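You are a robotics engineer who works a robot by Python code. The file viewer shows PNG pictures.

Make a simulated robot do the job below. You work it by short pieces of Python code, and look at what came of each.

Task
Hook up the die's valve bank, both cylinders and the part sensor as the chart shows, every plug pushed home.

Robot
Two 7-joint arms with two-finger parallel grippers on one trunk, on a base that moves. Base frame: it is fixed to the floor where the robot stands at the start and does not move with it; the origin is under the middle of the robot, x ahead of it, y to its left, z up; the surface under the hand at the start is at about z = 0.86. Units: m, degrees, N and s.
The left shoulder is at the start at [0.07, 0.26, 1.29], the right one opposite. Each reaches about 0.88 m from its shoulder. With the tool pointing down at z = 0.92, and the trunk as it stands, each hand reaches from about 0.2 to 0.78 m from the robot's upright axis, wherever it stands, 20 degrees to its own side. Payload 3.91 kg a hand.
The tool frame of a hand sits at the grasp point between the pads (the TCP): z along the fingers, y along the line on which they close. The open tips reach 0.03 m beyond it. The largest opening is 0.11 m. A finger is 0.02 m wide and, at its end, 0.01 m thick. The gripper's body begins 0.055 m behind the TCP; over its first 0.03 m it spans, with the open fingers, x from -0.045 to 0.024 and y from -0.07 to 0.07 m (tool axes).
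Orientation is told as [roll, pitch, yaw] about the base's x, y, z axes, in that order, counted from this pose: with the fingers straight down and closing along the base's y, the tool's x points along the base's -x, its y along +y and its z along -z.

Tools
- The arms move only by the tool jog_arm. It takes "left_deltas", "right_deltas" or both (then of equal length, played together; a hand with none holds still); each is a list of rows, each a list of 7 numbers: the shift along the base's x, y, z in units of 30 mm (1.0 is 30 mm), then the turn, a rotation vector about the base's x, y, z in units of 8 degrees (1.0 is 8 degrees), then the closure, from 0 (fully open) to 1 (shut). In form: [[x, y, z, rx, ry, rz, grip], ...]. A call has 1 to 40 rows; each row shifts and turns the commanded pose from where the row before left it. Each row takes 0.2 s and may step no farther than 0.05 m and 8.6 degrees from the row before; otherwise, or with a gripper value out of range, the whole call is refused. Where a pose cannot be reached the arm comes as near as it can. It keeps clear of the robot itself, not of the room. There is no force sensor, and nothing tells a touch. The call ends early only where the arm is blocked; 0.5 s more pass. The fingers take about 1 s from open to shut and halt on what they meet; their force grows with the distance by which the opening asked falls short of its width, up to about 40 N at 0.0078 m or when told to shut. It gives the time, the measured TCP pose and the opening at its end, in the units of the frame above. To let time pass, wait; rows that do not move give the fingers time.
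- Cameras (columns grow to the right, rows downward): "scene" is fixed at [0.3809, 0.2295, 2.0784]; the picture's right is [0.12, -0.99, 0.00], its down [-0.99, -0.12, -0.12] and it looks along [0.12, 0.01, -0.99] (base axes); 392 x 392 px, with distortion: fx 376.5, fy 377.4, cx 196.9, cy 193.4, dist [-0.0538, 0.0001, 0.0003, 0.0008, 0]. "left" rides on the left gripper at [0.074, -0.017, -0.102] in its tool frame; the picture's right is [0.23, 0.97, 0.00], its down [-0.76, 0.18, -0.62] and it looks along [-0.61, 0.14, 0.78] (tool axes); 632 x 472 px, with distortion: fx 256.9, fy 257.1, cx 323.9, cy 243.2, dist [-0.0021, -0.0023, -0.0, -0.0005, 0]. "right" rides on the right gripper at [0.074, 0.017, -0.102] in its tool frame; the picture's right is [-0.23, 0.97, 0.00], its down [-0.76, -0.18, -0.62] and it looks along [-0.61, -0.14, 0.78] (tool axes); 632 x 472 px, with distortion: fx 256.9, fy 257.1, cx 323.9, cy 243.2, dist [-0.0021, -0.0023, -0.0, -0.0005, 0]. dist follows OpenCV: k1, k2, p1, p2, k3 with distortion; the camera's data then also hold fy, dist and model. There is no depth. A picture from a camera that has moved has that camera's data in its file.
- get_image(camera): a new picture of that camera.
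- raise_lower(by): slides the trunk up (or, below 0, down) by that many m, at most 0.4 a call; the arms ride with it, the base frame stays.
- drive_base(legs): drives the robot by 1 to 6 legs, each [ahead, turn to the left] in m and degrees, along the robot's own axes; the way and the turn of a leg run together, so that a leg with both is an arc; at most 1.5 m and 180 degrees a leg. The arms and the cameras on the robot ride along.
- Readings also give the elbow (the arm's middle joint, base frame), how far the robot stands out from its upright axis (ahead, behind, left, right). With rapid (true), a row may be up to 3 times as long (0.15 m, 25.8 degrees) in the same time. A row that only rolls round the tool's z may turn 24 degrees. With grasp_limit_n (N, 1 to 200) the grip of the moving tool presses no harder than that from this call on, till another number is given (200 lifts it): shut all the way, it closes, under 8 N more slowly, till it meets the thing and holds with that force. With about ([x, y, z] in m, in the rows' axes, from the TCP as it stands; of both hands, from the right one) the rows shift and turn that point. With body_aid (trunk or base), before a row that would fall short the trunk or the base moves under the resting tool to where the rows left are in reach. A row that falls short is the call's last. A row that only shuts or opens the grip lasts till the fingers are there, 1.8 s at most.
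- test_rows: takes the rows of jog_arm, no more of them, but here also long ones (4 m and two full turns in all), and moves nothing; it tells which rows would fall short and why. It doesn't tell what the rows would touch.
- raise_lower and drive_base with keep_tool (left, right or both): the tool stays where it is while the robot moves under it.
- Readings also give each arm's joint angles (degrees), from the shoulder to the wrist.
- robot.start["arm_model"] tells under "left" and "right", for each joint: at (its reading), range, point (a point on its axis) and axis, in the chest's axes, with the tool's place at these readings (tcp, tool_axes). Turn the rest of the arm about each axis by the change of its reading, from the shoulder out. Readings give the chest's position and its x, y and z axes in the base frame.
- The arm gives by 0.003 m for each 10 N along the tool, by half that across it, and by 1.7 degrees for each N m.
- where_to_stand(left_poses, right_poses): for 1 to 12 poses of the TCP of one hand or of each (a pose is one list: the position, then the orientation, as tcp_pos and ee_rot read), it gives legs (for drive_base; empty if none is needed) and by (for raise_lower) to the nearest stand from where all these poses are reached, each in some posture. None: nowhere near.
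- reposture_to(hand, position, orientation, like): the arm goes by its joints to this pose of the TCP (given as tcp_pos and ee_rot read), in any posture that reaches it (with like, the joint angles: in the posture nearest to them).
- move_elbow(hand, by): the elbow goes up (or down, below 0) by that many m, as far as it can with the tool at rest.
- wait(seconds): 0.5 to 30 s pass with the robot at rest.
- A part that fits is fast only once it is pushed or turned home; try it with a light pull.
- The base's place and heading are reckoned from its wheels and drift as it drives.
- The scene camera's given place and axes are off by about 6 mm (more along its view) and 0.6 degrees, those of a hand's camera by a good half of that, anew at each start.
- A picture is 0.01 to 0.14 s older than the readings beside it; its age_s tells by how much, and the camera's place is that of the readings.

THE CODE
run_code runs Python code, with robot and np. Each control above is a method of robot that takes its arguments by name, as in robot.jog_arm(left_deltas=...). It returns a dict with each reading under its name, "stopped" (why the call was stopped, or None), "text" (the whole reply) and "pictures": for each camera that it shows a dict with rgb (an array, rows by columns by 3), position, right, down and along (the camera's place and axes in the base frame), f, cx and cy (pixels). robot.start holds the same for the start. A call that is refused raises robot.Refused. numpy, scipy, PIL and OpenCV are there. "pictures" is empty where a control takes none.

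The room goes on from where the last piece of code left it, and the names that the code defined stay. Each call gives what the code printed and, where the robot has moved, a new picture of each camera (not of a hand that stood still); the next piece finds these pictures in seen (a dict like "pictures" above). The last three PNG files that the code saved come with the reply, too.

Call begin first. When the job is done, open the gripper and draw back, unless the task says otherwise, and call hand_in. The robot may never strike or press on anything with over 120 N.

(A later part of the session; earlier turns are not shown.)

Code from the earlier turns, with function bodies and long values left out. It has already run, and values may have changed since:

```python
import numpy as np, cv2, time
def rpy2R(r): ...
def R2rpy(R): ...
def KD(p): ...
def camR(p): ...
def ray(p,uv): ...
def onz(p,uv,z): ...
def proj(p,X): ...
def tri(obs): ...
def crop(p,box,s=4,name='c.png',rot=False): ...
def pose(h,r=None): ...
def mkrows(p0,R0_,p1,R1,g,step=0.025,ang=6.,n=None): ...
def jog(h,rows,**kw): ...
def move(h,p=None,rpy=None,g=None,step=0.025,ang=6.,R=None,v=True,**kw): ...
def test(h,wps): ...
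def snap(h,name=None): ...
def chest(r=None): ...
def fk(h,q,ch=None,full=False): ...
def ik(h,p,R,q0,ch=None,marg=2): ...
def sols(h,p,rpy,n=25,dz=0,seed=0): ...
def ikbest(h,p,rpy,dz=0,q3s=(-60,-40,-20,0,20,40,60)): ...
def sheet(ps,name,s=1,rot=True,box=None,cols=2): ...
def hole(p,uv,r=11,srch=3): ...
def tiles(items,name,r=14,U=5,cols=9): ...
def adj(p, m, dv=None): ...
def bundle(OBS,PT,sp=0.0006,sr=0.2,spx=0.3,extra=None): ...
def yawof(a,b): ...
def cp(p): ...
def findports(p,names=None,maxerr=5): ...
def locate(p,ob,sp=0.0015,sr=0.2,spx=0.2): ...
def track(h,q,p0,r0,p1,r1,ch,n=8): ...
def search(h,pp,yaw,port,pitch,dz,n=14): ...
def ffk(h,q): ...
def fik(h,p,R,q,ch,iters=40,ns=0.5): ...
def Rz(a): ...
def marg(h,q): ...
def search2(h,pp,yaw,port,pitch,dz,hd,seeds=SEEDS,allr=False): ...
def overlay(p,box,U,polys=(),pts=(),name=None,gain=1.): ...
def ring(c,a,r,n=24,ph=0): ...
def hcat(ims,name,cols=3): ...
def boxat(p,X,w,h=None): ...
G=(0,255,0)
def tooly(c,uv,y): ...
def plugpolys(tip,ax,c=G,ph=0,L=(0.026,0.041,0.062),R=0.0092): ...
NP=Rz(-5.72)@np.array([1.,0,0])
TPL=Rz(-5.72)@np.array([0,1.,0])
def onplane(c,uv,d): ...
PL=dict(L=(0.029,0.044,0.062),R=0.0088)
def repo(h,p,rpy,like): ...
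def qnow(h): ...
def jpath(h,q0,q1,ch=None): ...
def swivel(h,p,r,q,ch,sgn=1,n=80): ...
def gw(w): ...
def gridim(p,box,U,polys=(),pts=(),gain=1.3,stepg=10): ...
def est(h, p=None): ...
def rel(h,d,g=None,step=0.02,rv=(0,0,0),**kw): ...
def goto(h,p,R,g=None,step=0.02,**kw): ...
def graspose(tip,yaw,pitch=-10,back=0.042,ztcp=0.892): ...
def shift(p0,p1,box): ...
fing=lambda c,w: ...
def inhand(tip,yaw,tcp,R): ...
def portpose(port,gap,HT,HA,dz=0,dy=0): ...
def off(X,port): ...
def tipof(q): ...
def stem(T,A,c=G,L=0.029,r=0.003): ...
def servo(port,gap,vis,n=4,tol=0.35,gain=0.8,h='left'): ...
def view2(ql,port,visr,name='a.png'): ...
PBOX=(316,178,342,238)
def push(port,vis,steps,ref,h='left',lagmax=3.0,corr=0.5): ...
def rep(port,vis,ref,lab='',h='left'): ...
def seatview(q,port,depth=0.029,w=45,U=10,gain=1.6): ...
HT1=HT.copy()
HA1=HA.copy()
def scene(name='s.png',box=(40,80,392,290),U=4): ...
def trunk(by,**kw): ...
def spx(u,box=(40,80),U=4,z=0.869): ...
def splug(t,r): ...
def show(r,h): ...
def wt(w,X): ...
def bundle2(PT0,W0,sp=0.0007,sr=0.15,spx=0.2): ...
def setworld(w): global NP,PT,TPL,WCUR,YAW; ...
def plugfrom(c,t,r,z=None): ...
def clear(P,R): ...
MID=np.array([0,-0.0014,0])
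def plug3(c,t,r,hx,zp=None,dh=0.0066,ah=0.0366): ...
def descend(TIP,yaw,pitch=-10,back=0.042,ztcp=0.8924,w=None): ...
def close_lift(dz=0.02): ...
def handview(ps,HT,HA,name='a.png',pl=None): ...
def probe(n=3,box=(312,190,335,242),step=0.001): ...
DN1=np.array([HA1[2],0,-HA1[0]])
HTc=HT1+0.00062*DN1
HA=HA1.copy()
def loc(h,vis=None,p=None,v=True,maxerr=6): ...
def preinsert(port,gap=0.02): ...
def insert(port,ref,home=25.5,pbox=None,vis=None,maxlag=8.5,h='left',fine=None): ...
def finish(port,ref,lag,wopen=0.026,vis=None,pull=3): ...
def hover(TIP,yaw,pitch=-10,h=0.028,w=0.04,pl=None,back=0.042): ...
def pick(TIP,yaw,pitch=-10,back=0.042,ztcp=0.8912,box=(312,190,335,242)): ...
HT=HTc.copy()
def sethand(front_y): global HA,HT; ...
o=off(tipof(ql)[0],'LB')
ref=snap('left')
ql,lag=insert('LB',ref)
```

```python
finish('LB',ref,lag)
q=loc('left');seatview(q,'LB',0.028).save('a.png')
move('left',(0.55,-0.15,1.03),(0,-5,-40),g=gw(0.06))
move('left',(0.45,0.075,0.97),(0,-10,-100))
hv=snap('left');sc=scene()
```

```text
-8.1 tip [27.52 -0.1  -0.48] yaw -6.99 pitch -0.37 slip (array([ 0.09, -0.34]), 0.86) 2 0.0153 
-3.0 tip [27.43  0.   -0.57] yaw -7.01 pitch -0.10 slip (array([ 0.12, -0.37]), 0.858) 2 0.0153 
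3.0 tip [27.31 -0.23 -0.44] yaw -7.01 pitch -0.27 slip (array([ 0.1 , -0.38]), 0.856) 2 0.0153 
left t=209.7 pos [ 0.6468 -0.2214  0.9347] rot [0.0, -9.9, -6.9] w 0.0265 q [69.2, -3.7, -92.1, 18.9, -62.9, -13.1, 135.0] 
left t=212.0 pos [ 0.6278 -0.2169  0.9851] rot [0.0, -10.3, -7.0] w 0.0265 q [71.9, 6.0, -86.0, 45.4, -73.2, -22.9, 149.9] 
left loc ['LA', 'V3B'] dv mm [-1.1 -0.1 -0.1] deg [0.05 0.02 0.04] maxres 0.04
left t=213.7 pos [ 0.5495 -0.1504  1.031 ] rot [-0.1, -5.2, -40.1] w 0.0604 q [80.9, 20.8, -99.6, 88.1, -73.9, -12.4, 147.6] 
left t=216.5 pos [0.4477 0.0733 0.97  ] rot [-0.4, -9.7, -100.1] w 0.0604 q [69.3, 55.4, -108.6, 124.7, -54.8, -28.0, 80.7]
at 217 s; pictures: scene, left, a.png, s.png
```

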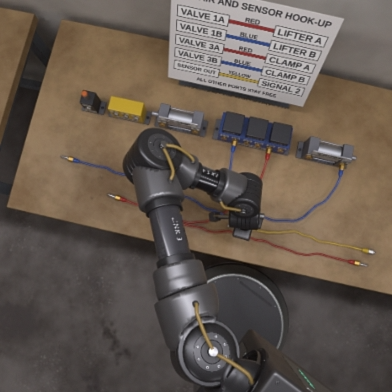

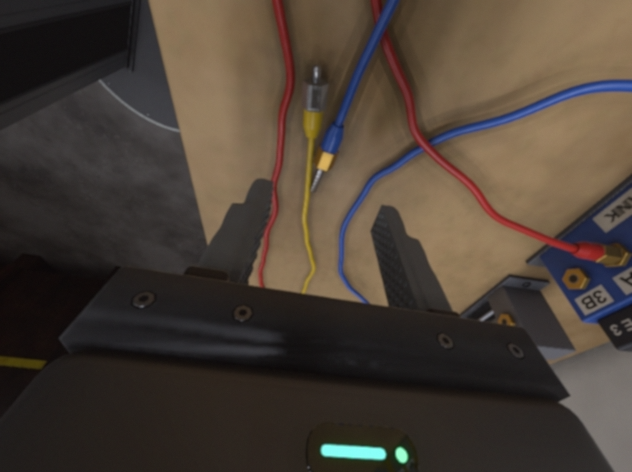

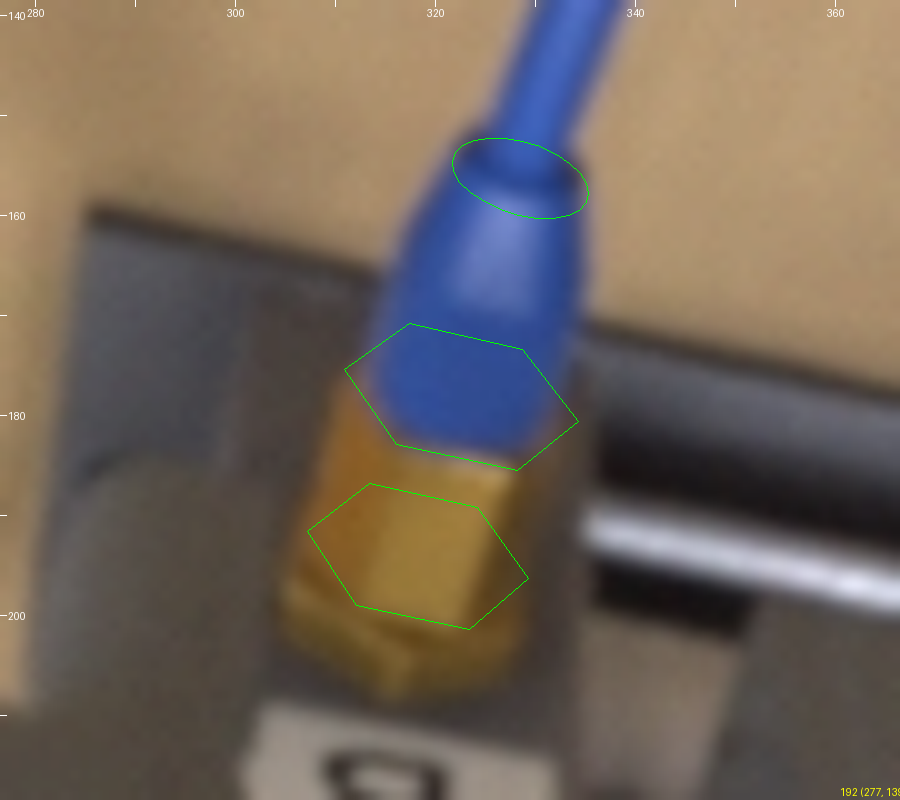

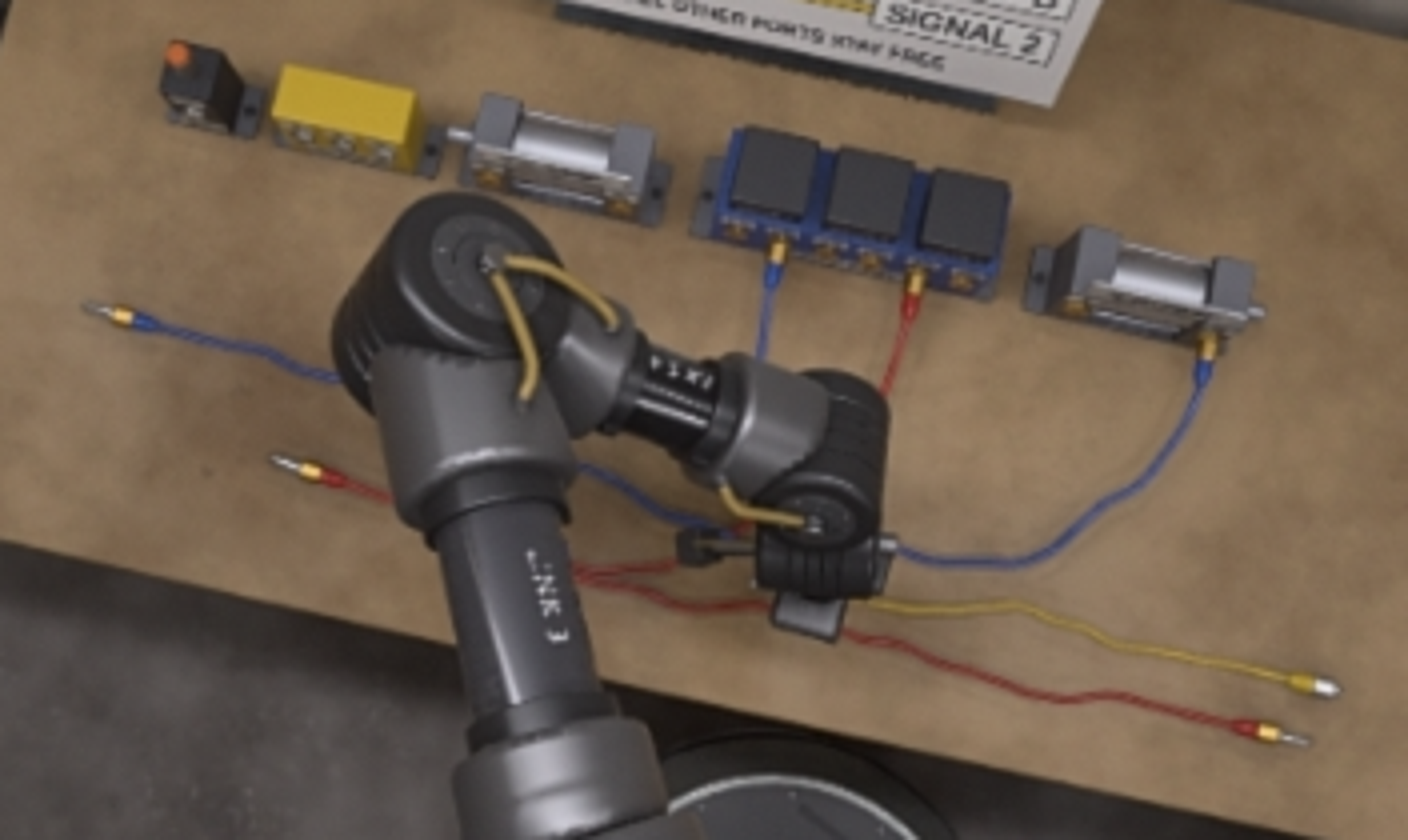

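```python
yl=hv;crop(yl,(280,40,400,200),6,'b.png')
move('left',(0.42,-0.15,1.0),(0,-10,-80))
move('left',(0.41,-0.325,0.935),(0,-10,-25));y1=snap('left')
move('left',(0.40,-0.32,0.925),(0,-10,-60));y2=snap('left')
move('left',(0.395,-0.31,0.92),(0,-10,-93),g=gw(0.04));y3=snap('left')
X=np.array([0.397,-0.33,0.869])
hcat([gridim(cp(v),boxat(cp(v),X,48,55),6) for v in (y1,y2,y3)],'a.png')
```

```text
left t=219.2 pos [ 0.4203 -0.1453  0.9994] rot [0.0, -9.8, -80.0] w 0.0604 q [76.3, 18.8, -104.1, 109.4, -68.6, -24.6, 128.5] 
left t=221.8 pos [ 0.411  -0.3273  0.9334] rot [0.2, -10.3, -24.8] w 0.0604 q [67.2, -14.4, -100.1, 51.0, -69.4, -24.3, 160.4] 
left t=223.4 pos [ 0.4002 -0.322   0.9256] rot [-0.1, -10.0, -60.4] w 0.0604 q [69.8, -10.1, -107.8, 61.2, -60.6, -17.5, 131.4] 
left t=225.0 pos [ 0.3958 -0.3093  0.9233] rot [0.3, -10.1, -93.0] w 0.0407 q [73.3, -7.9, -115.3, 66.7, -52.9, -9.2, 103.7]
at 225 s; pictures: scene, left, b.png, a.png
```

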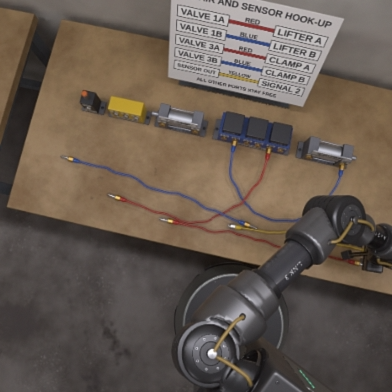

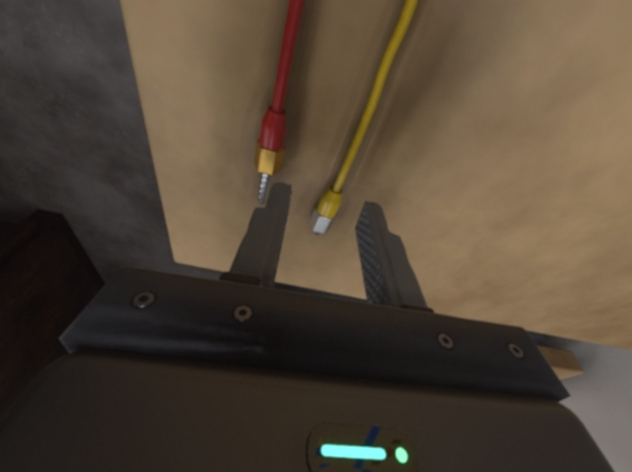

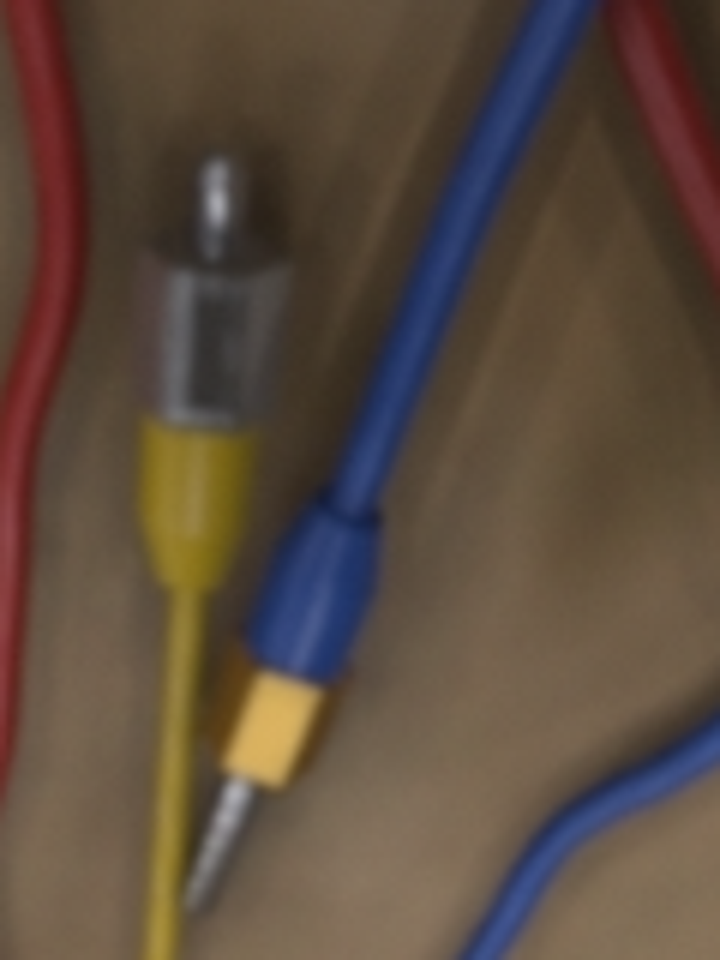

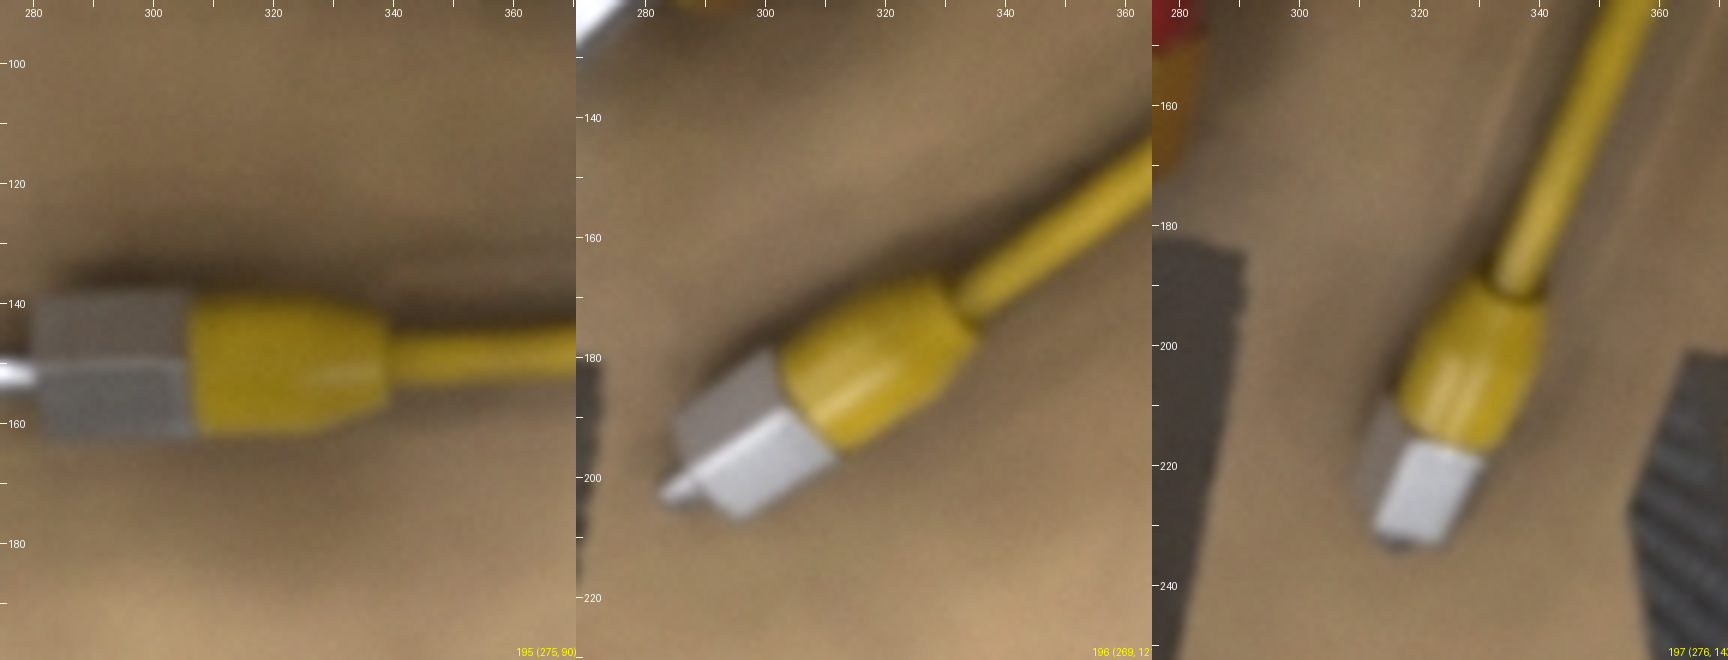

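```python
cs=[cp(v) for v in (y1,y2,y3)]
ht,e=tri(list(zip(cs,[(293,156.5),(299.5,197.5),(321.2,224.2)])));print('hex top',ht,e)
rr,e=tri(list(zip(cs,[(339,149.5),(333,171.5),(336,188.5)])));print('rear',rr,e)
TIPy,yaw=plug3(cs[2],(315.5,233),(336,188.5),(321.2,224.2))
yaw=np.degrees(np.arctan2(*(ht-rr)[[1,0]]));print(yaw)
ax=Rz(yaw)[:,0];VT=np.array([ht[0],ht[1],ht[2]-0.0066])+0.0366*ax
def yplug(T,A,c=G,pin=0.010): return plugpolys(T,A,c,**PL)[2:]+[(ring(T-(0.029-pin)*A,A,0.002),(255,0,0))]
hcat([gridim(c,boxat(c,ht,55,45),5,yplug(VT,ax)) for c in cs],'a.png')
```

```text
hex top [ 0.3979 -0.3491  0.8735] [0.0003, 0.0007, 0.0004]
rear [ 0.4027 -0.3213  0.867 ] [0.0003, 0.0003, 0.0005]
tip [ 0.396  -0.3642  0.869 ] yaw -98.8 len 0.0447
tip via hex [ 0.3923 -0.3838  0.869 ]
-99.75951490241675
at 225 s; pictures: a.png
```

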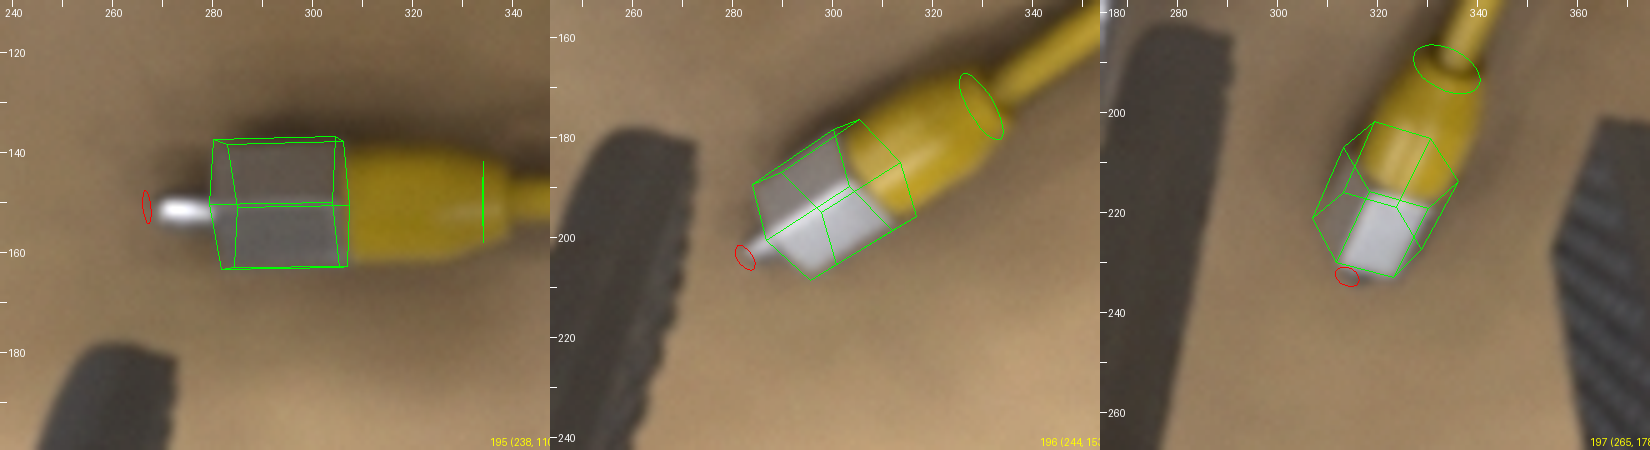

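```python
c=cp(yl)
for n,u in dict(ycab=(305,212),ycab2=(308,245),ycab3=(310,160),b2=(349,210),b2b=(341,250),btip=(312,191),bhex=(325,161),brear=(339,124),r2=(273,205),r2b=(283,130),edge=(200,210),ytip=(316,66)).items(): print(n,onz(c,u,0.864))
move('left',(0.40,-0.30,0.99),(0,-10,-93))
move('left',(0.45,0.01,0.94),(0,-5,-97),g=1.0)
sw=snap('left')
```

```text
ycab [ 0.4299 -0.0068  0.864 ]
ycab2 [ 0.433  -0.0559  0.864 ]
ycab3 [0.4343 0.0503 0.864 ]
b2 [ 0.4729 -0.0005  0.864 ]
b2b [ 0.471  -0.0609  0.864 ]
btip [0.4365 0.0191 0.864 ]
bhex [0.4468 0.0503 0.864 ]
brear [0.4555 0.0811 0.864 ]
r2 [ 0.3988 -0.0005  0.864 ]
r2b [0.4136 0.0738 0.864 ]
edge [ 0.324  -0.0132  0.864 ]
ytip [0.4376 0.1165 0.864 ]
left t=226.1 pos [ 0.3983 -0.2994  0.9873] rot [-0.2, -9.6, -92.8] w 0.0407 q [80.3, -4.1, -110.9, 77.9, -59.1, -8.6, 110.1] 
left t=229.2 pos [0.4499 0.0095 0.9405] rot [-0.1, -5.6, -96.9] w 0.0002 q [77.5, 37.3, -122.9, 116.2, -50.1, -26.5, 95.5]
at 229 s; pictures: scene, left
```

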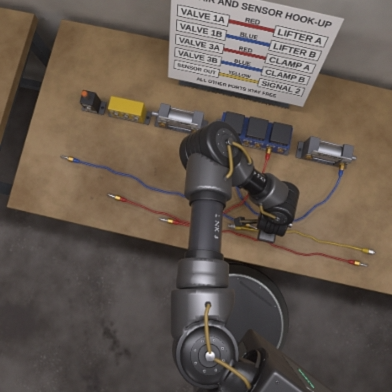

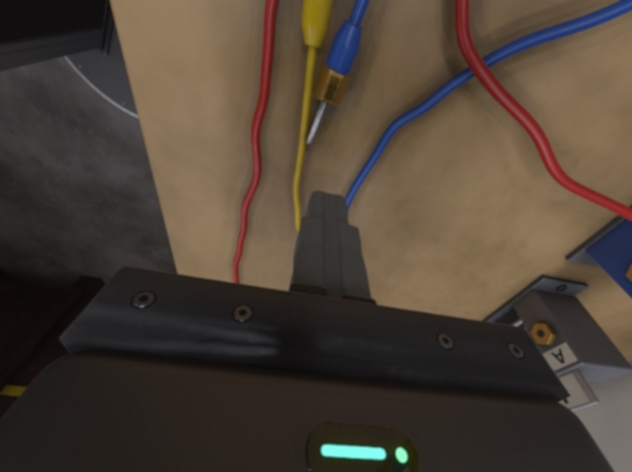

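```python
R=rpy2R((0,0,-92))
goto('left',np.array([0.4515,0.001,0.90]),R,step=0.012)
goto('left',np.array([0.4515,0.001,0.8905]),R,step=0.005)
s0=snap('left')
r=rel('left',(-0.034,0,0),step=0.004);show(r,'left')
s1=snap('left')
rel('left',(0.004,0,0.004));rel('left',(0,0,0.04))
move('left',(0.45,0.075,0.945),(0,-10,-105),g=gw(0.032));hv=snap('left')
sheet([s0,s1],'a.png',rot=False)
```

```text
left t=231.2 pos [0.4535 0.0012 0.9015] rot [0.3, 0.2, -92.0] w 0.0002 q [72.8, 30.2, -123.6, 106.0, -52.4, -25.4, 101.0] 
left t=232.1 pos [0.4518 0.0012 0.8909] rot [-0.2, 0.1, -92.2] w 0.0002 q [71.4, 30.1, -123.6, 104.0, -51.1, -25.0, 99.2] 
left t=234.3 pos [0.4158 0.0025 0.891 ] rot [-0.2, 0.1, -92.2] w 0.0002 q [69.6, 28.3, -123.3, 108.5, -53.2, -29.7, 104.9] 
left t=237.8 pos [0.4503 0.0765 0.9418] rot [0.1, -9.9, -104.8] w 0.0317 q [74.7, 51.8, -124.5, 119.7, -40.5, -27.2, 71.6]
at 238 s; pictures: scene, left, a.png
```

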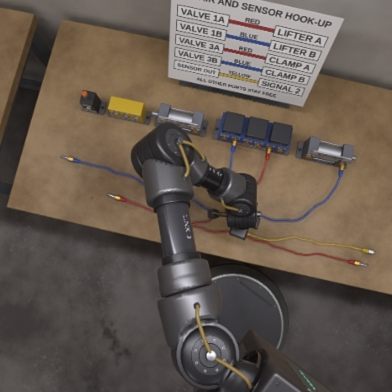

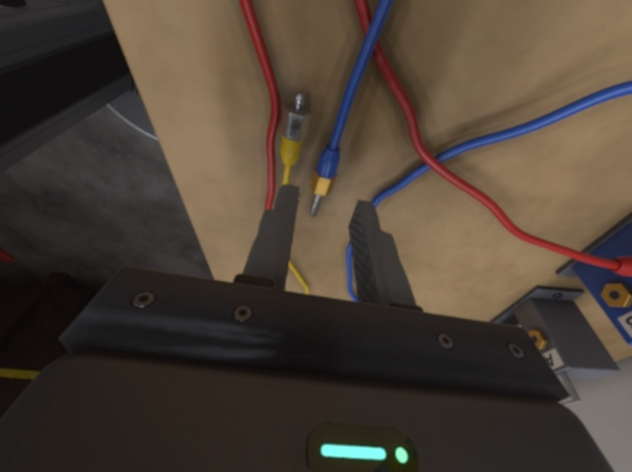

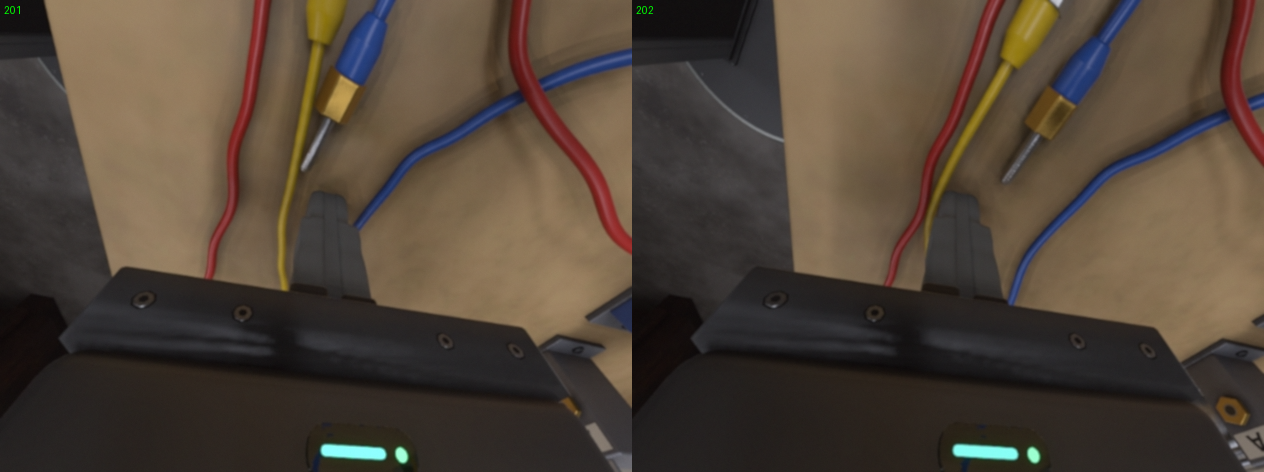

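```python
ZP=0.868
TIP,yaw=plug3(cp(hv),(313.5,214),(332,149),(322.5,185.5))
c=hover(TIP,yaw,h=0.018,w=0.025)
def foot(P,R,w,z=0.863):
    out=[]
    for s in (-1,1):
        Q=np.array([P+R@(np.array([x,s*y,0.029])+MID) for x,y in [(-.01,w/2),(.01,w/2),(.01,w/2+.011),(-.01,w/2+.011),(-.01,w/2)]]);Q[:,2]=z;out.append((Q,(255,0,255)))
    return out
P,R=graspose(TIP,yaw);P=P-R@MID
gridim(c,(260,130,400,270),6,plugpolys(TIP,Rz(yaw)[:,0],**PL)+foot(P,R,0.026)).save('a.png')
P2,R2=portpose('V3B',-0.035,HT,HA)
test('left',[(P,R2rpy(R)),(P+[0,0,0.09],R2rpy(R)),(P2-0.08*NP+[0,0,0.04],R2rpy(R2)),(P2,R2rpy(R2))])
```

```text
tip [0.4362 0.0247 0.868 ] yaw -105.4 len 0.0593
tip via hex [0.4354 0.0224 0.868 ]
clear (np.float64(0.1713), array([0.527, 0.085, 0.972]))
left t=238.6 pos [0.4477 0.0666 0.9093] rot [-0.1, -9.9, -105.3] w 0.025 q [70.0, 48.7, -123.9, 114.5, -37.1, -27.6, 68.6] 
every row is in reach
at 239 s; pictures: scene, left, a.png
```

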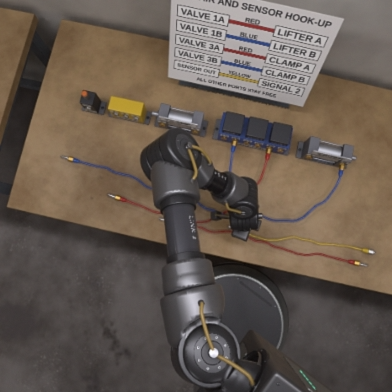

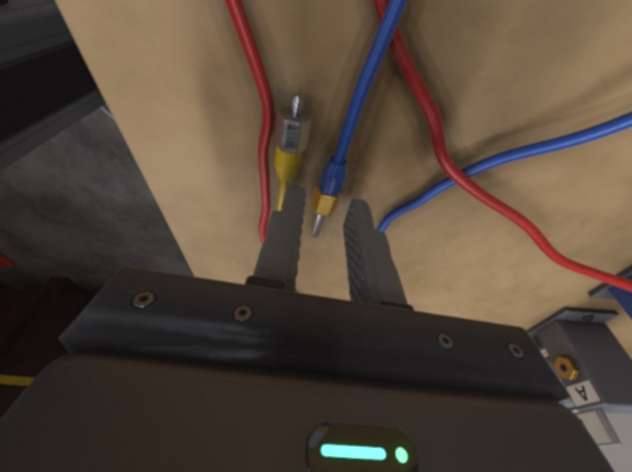

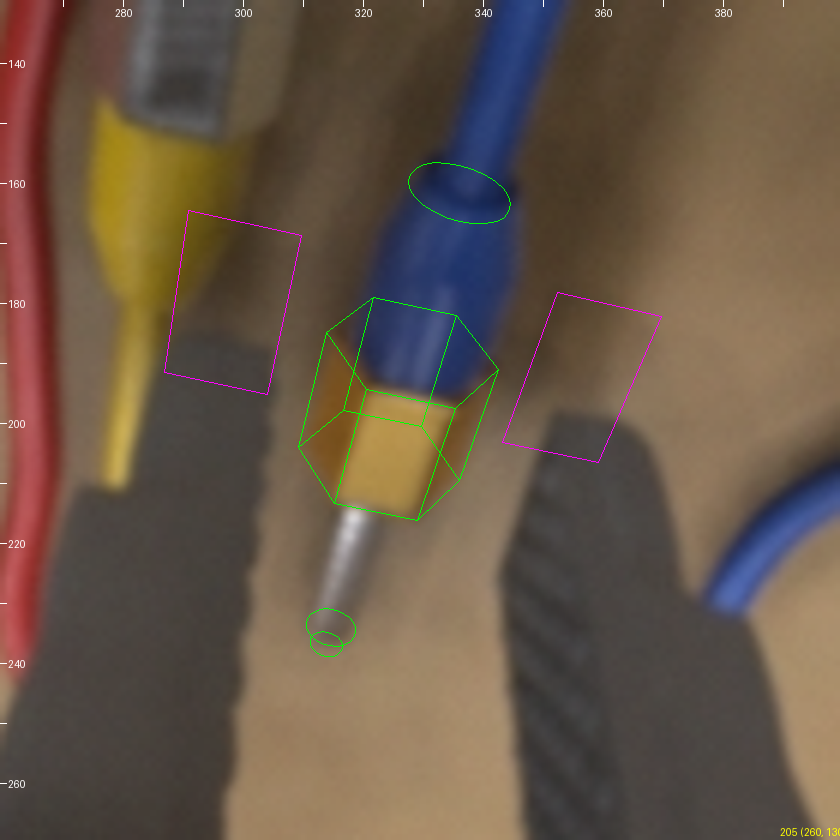

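```python
pd=pick(TIP+0.0018*Rz(yaw)[:,1],yaw,ztcp=0.891)
handview([pd],HTc,HA1,'b.png')
if est('left')[0][2]<0.8935:
    pa,pb,pc=close_lift()
    handview([pa,pb,pc],HTc,HA1)
```

```text
left t=239.4 pos [0.4517 0.0659 0.8996] rot [-0.2, -10.4, -105.8] w 0.025 q [68.9, 48.7, -123.7, 112.3, -35.4, -26.0, 66.0] 
left t=240.9 pos [0.4487 0.0661 0.8911] rot [-0.2, -10.4, -105.8] w 0.025 q [67.5, 48.3, -123.6, 111.1, -34.3, -26.3, 65.0] 
at [0.4497 0.0659 0.8914] target [0.4507 0.0658 0.891 ]
down [0.4497 0.0659 0.8914] (array([0.04, 0.  ]), 0.999)
down [0.4498 0.0663 0.8915] (array([0.08, 0.03]), 0.998)
left t=244.0 pos [0.4492 0.0663 0.8911] rot [-0.1, -10.3, -105.5] w 0.0155 q [67.5, 48.3, -123.4, 111.2, -34.5, -26.6, 65.4] 
left t=245.0 pos [0.4482 0.0679 0.9099] rot [0.0, -10.3, -105.5] w 0.0155 q [70.1, 49.1, -124.2, 114.1, -36.1, -27.0, 67.6] 
vs first grasp (array([-0.1 , -1.88]), 0.898) lift slip (array([0.08, 0.04]), 0.969)
at 245 s; pictures: scene, left, b.png, a.png
```

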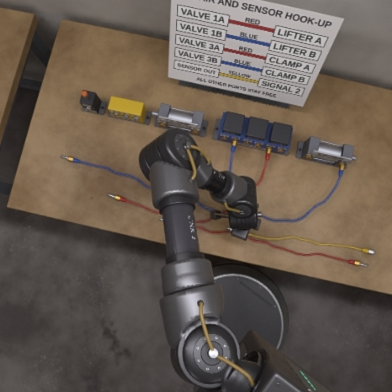

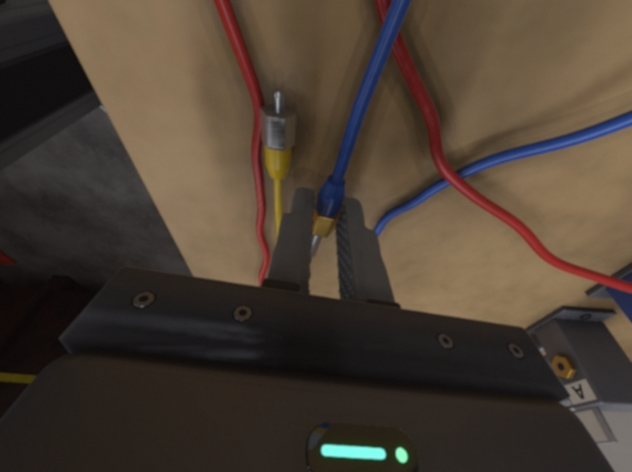

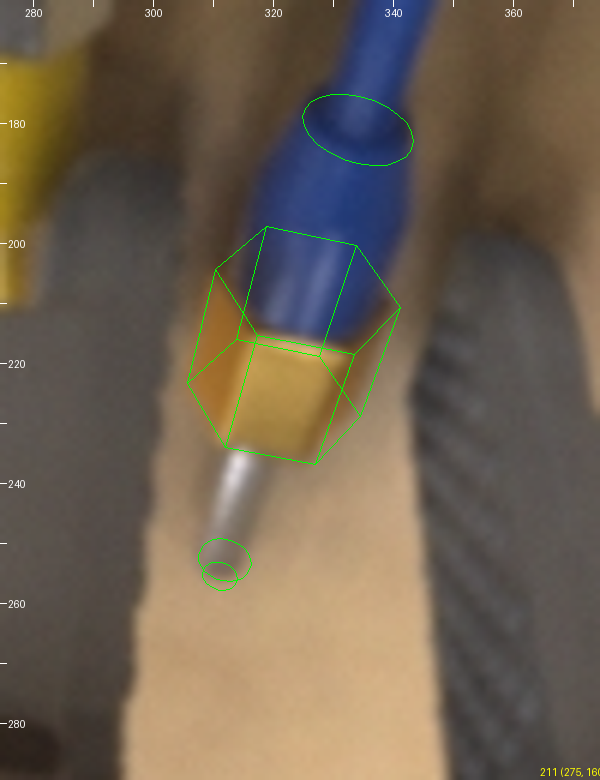

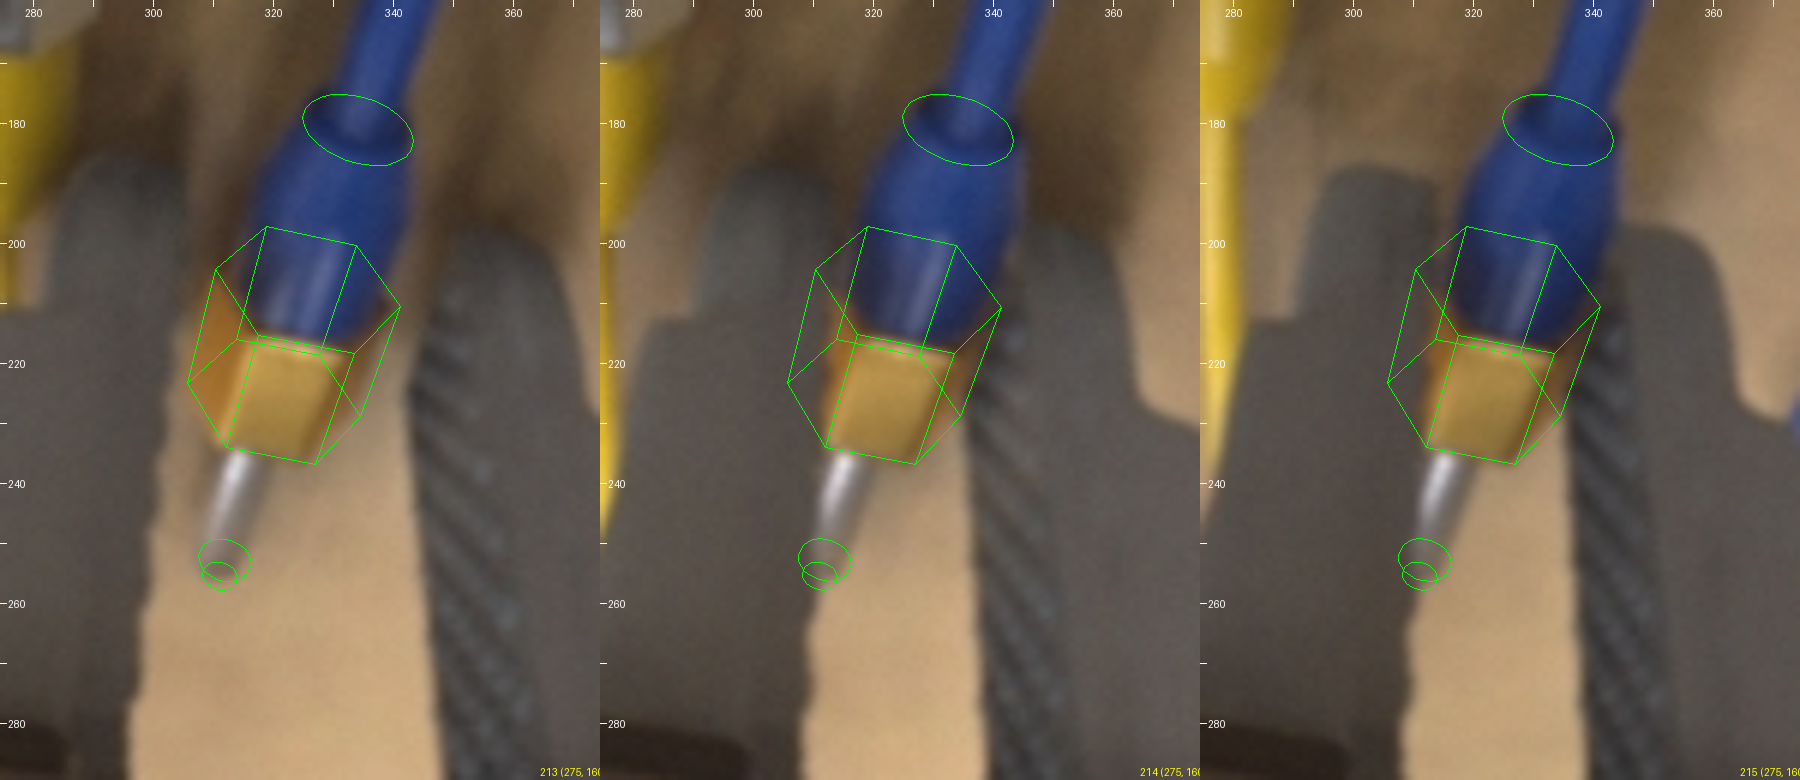

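```python
sethand(235.6)
move('left',(0.46,0.055,0.98),(0,-10,-95))
move('left',(0.53,-0.02,0.98),(0,-10,-50))
move('left',(0.585,-0.03,0.955),(0,-10,-12))
ql=preinsert('V3B');view2(ql,'V3B',None);ref=ql
```

```text
left t=246.3 pos [0.4623 0.0571 0.9778] rot [0.1, -10.1, -94.9] w 0.0155 q [79.0, 50.7, -121.6, 122.8, -46.9, -26.7, 87.6] 
left t=248.3 pos [ 0.5305 -0.0234  0.9831] rot [0.0, -10.1, -50.2] w 0.0155 q [81.6, 38.5, -116.9, 110.0, -54.3, -24.4, 137.4] 
left t=250.0 pos [ 0.5834 -0.0285  0.9549] rot [-0.2, -9.9, -12.0] w 0.0155 q [77.2, 34.8, -112.6, 95.1, -58.5, -22.7, 167.6] 
left t=251.1 pos [ 0.6213 -0.0153  0.9339] rot [0.2, -10.1, -7.3] w 0.0155 q [75.0, 34.7, -112.2, 85.5, -55.9, -19.8, 163.9] 
left loc ['CB', 'LA', 'V1A', 'V2A', 'V2B'] dv mm [0.8 0.3 1.1] deg [ 0.03 -0.03 -0.07] maxres 0.20
tip [-9.18  0.47 -0.6 ] yaw -7.15 pitch -0.04 4
tip [-3.97  0.36 -0.51] yaw -7.09 pitch -0.01 4
tip [-5.19  0.02 -0.32] yaw -7.11 pitch 0.01 4
['LA', 'V1A', 'V2A', 'V2B'] 0.07410292908738171
at 253 s; pictures: scene, left, a.png
```

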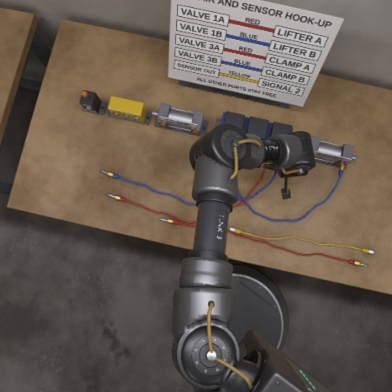

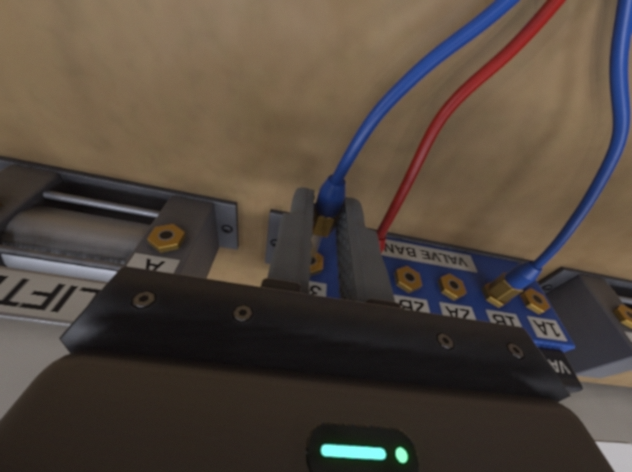

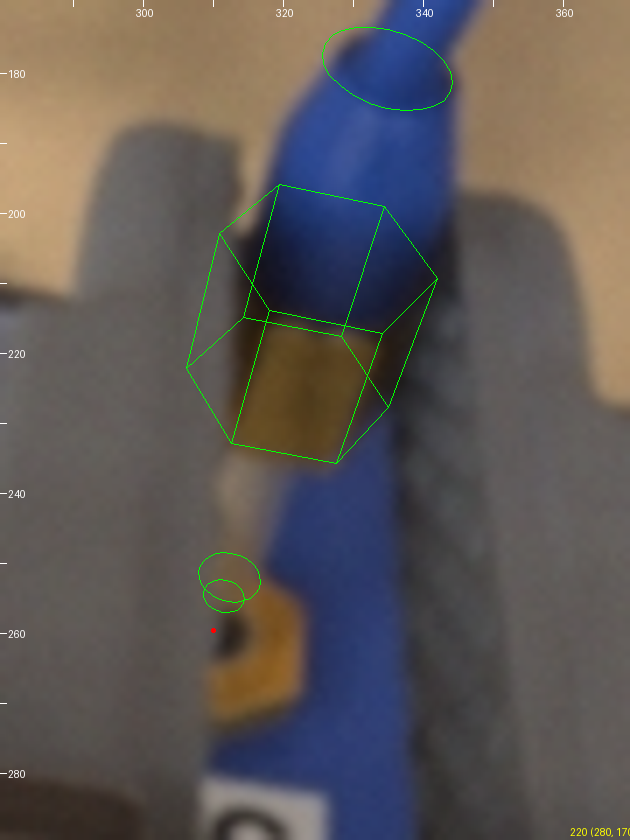

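```python
ql,lag=insert('V3B',ref);view2(ql,'V3B',None)
```

```text
cmd 2.5 tip [-2.93 -0.4   0.34] lag 0.3 yaw -7.11 pitch 0.06 slip (array([ 0.  , -0.04]), 0.997) 4 0.04 
cmd 5.0 tip [-0.73 -0.25  0.3 ] lag 0.6 yaw -7.13 pitch -0.05 slip (array([0.02, 0.02]), 0.995) 4 0.04 
cmd 7.5 tip [1.54 0.19 1.64] lag 0.8 yaw -7.12 pitch 0.15 slip (array([ 0.01, -0.02]), 0.994) 4 0.07 
cmd 10.0 tip [3.7  0.1  1.62] lag 1.1 yaw -7.02 pitch 0.24 slip (array([-0.01, -0.02]), 0.992) 4 0.05 
cmd 12.5 tip [6.57 0.09 1.56] lag 0.8 yaw -6.96 pitch 0.21 slip (array([-0.02, -0.02]), 0.989) 4 0.06 
cmd 15.0 tip [7.79 0.17 1.66] lag 2.0 yaw -7.06 pitch 0.06 slip (array([-0.03, -0.01]), 0.986) 4 0.06 
cmd 17.5 tip [9.02 0.11 1.6 ] lag 3.3 yaw -7.04 pitch -0.06 slip (array([-0.07, -0.14]), 0.984) 4 0.06 
cmd 20.0 tip [11.32  0.09  1.52] lag 3.5 yaw -7.00 pitch 0.03 slip (array([-0.11, -0.11]), 0.978) 4 0.09 
cmd 22.5 tip [12.94  0.09  1.46] lag 4.4 yaw -7.09 pitch -0.05 slip (array([-0.2 , -0.22]), 0.979) 4 0.03 
cmd 25.0 tip [15.    0.03  1.18] lag 4.8 yaw -7.21 pitch -0.16 slip (array([-0.29, -0.39]), 0.965) 4 0.11 
cmd 27.5 tip [15.02 -0.05  0.86] lag 7.3 yaw -7.24 pitch -0.45 slip (array([-0.36, -0.41]), 0.964) 4 0.06
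at 260 s; pictures: scene, left, a.png
```

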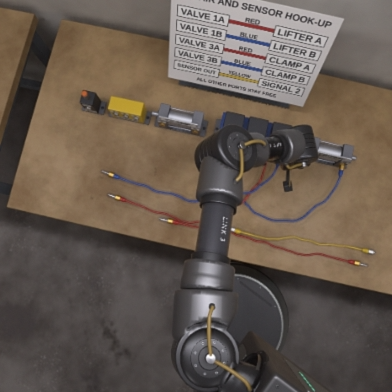

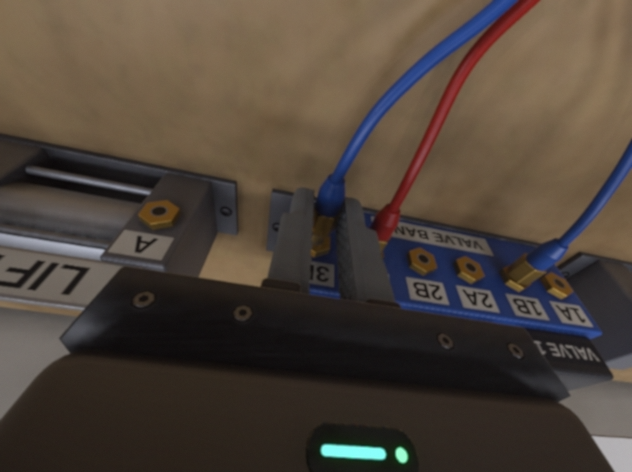

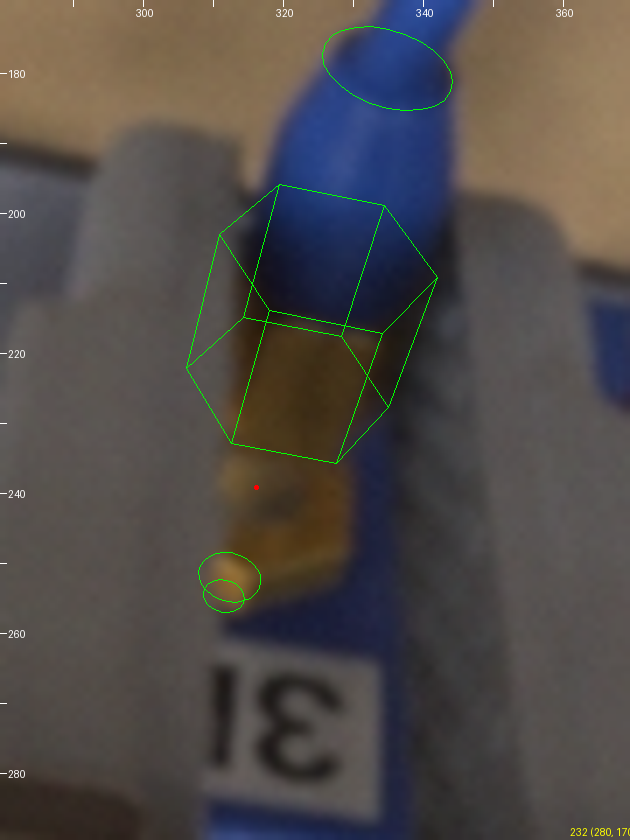

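```python
def tilt(deg,axis=None,h='left'):
    Rr=pose(h)[1];ab=Rr@(HT-0.042*HA);ax=TPL if axis is None else np.array(axis,float)
    return rel(h,(0,0,0),rv=ax*deg,about=[float(x) for x in ab])
rel('left',-0.003*NP);rep('V3B',None,ref,'back')
tilt(-1.3);rep('V3B',None,ref,'tilt')
def insert_more(port,ref,lag0,home=25.5,maxlag=7.0,pbox=None):
    pbox=pbox or PBOX;q=loc('left',v=False);o0=off(tipof(q)[0],port);o=o0;cmd=0
    for i in range(20):
        s=1.5;r=rel('left',s/1000*NP);cmd+=s
        q=loc('left',v=False,maxerr=7);T,A=tipof(q);o=off(T,port);lag=lag0+cmd-(o[0]-o0[0]);sl=shift(ref,q,pbox)
        print('cmd %.1f'%cmd,'tip',o,'lag %.1f'%lag,'yaw %.2f pitch %.2f'%(np.degrees(np.arctan2(A[1],A[0])),np.degrees(np.arcsin(A[2]))),'slip',sl,len(q['ob']),r['stopped'] or '')
        if lag>(7.5 if o[0]>home else maxlag) or r['stopped'] or np.abs(sl[0]).max()>2.5: break
    return q,lag
ql,lag=insert_more('V3B',ref,4.3);view2(ql,'V3B',None)
```

```text
back tip [15.09 -0.03  0.91] yaw -7.21 pitch -0.21 slip (array([-0.09, -0.57]), 0.962) 4 0.0155 
tilt tip [15.12 -0.04  1.02] yaw -7.26 pitch 0.80 slip (array([-0.07, -0.63]), 0.955) 4 0.0155 
cmd 1.5 tip [15.6  -0.05  1.  ] lag 5.3 yaw -7.22 pitch 0.84 slip (array([-0.08, -0.57]), 0.954) 4 
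cmd 3.0 tip [16.39 -0.04  1.  ] lag 6.0 yaw -7.28 pitch 0.68 slip (array([-0.15, -0.69]), 0.951) 4 
cmd 4.5 tip [16.49 -0.05  0.97] lag 7.4 yaw -7.29 pitch 0.69 slip (array([-0.15, -0.69]), 0.95) 4
at 262 s; pictures: scene, a.png
```

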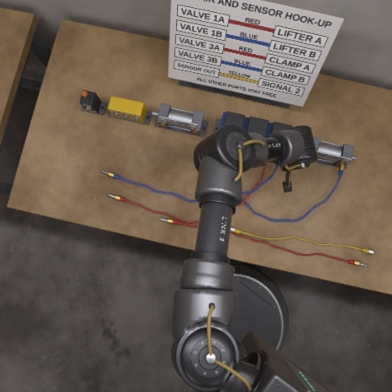

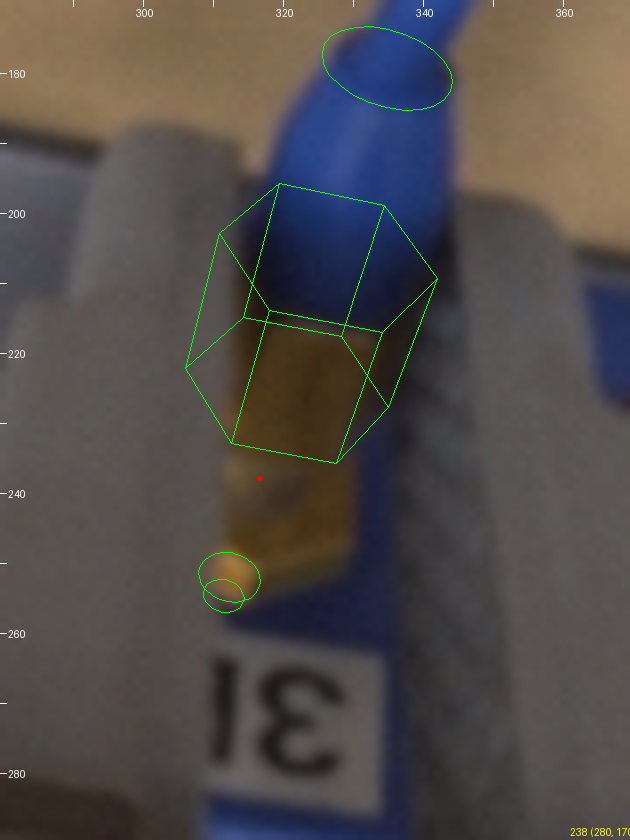

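```python
for d in [(0,0,0.8),(0,0.8,0),(0,-1.6,0),(0,0.8,-1.6),(0,0,0.8)]:
    rel('left',(d[0]*NP+d[1]*TPL+[0,0,d[2]])/1000);ql=rep('V3B',None,ref,str(d))
o=off(tipof(ql)[0],'V3B');lag=7.4-(o[0]-16.49);print(lag)
ql,lag=insert_more('V3B',ref,lag,maxlag=8.5);view2(ql,'V3B',None)
```

```text
(0, 0, 0.8) tip [16.7  -0.06  0.98] yaw -7.28 pitch 0.66 slip (array([-0.18, -0.73]), 0.95) 4 0.0155 
(0, 0.8, 0) tip [16.72 -0.06  0.98] yaw -7.29 pitch 0.63 slip (array([-0.15, -0.69]), 0.951) 4 0.0155 
(0, -1.6, 0) tip [16.77 -0.04  0.96] yaw -7.32 pitch 0.55 slip (array([-0.15, -0.68]), 0.952) 4 0.0155 
(0, 0.8, -1.6) tip [16.81 -0.04  0.96] yaw -7.28 pitch 0.58 slip (array([-0.13, -0.68]), 0.951) 4 0.0155 
(0, 0, 0.8) tip [16.86 -0.04  0.98] yaw -7.29 pitch 0.65 slip (array([-0.12, -0.74]), 0.952) 4 0.0155 
7.029999999999999
cmd 1.5 tip [16.91 -0.02  0.96] lag 8.5 yaw -7.38 pitch 0.44 slip (array([-0.13, -0.7 ]), 0.952) 4 
cmd 3.0 tip [17.35  0.01  0.9 ] lag 9.5 yaw -7.46 pitch 0.25 slip (array([-0.12, -0.71]), 0.947) 4
at 265 s; pictures: scene, a.png
```

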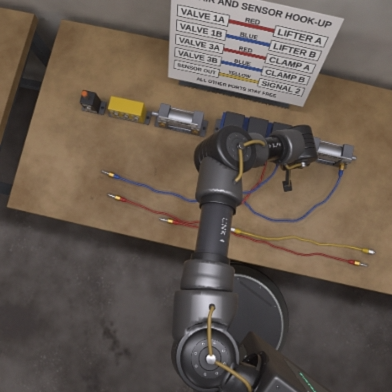

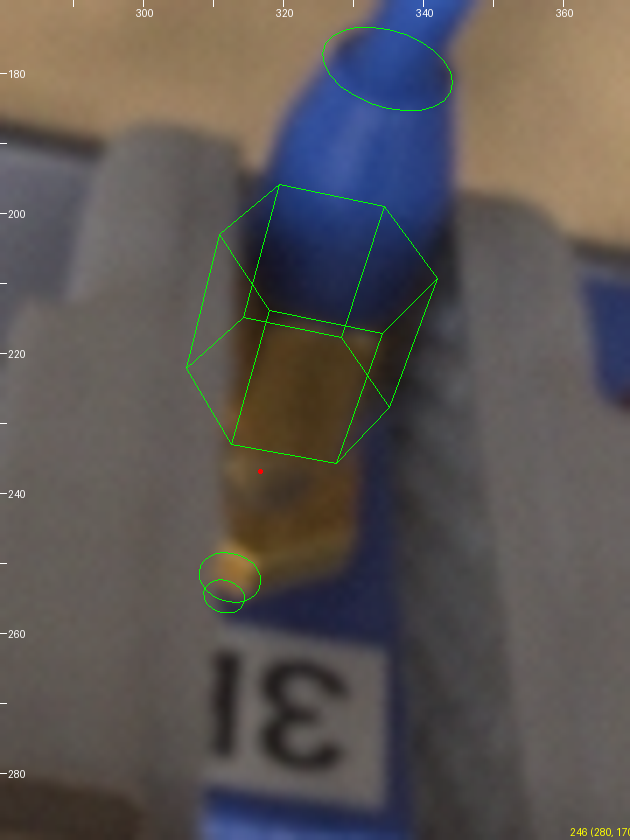

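```python
rel('left',-0.009*NP,step=0.005);rep('V3B',None,ref,'unload')
r=jog('left',[[0,0,0,0,0,0,gw(0.022)]]);r=jog('left',[[0,0,0,0,0,0,gw(0.022)]]);qa=rep('V3B',None,ref,'open')
view2(qa,'V3B',None,'b.png')
```

```text
unload tip [17.51 -0.01  1.03] yaw -7.29 pitch 0.97 slip (array([-0.17, -0.7 ]), 0.943) 4 0.0155 
open tip [17.94 -0.06  2.86] yaw -7.27 pitch 1.40 slip (array([ 0.54, -5.41]), 0.915) 4 0.0226
at 266 s; pictures: scene, right, left, b.png
```

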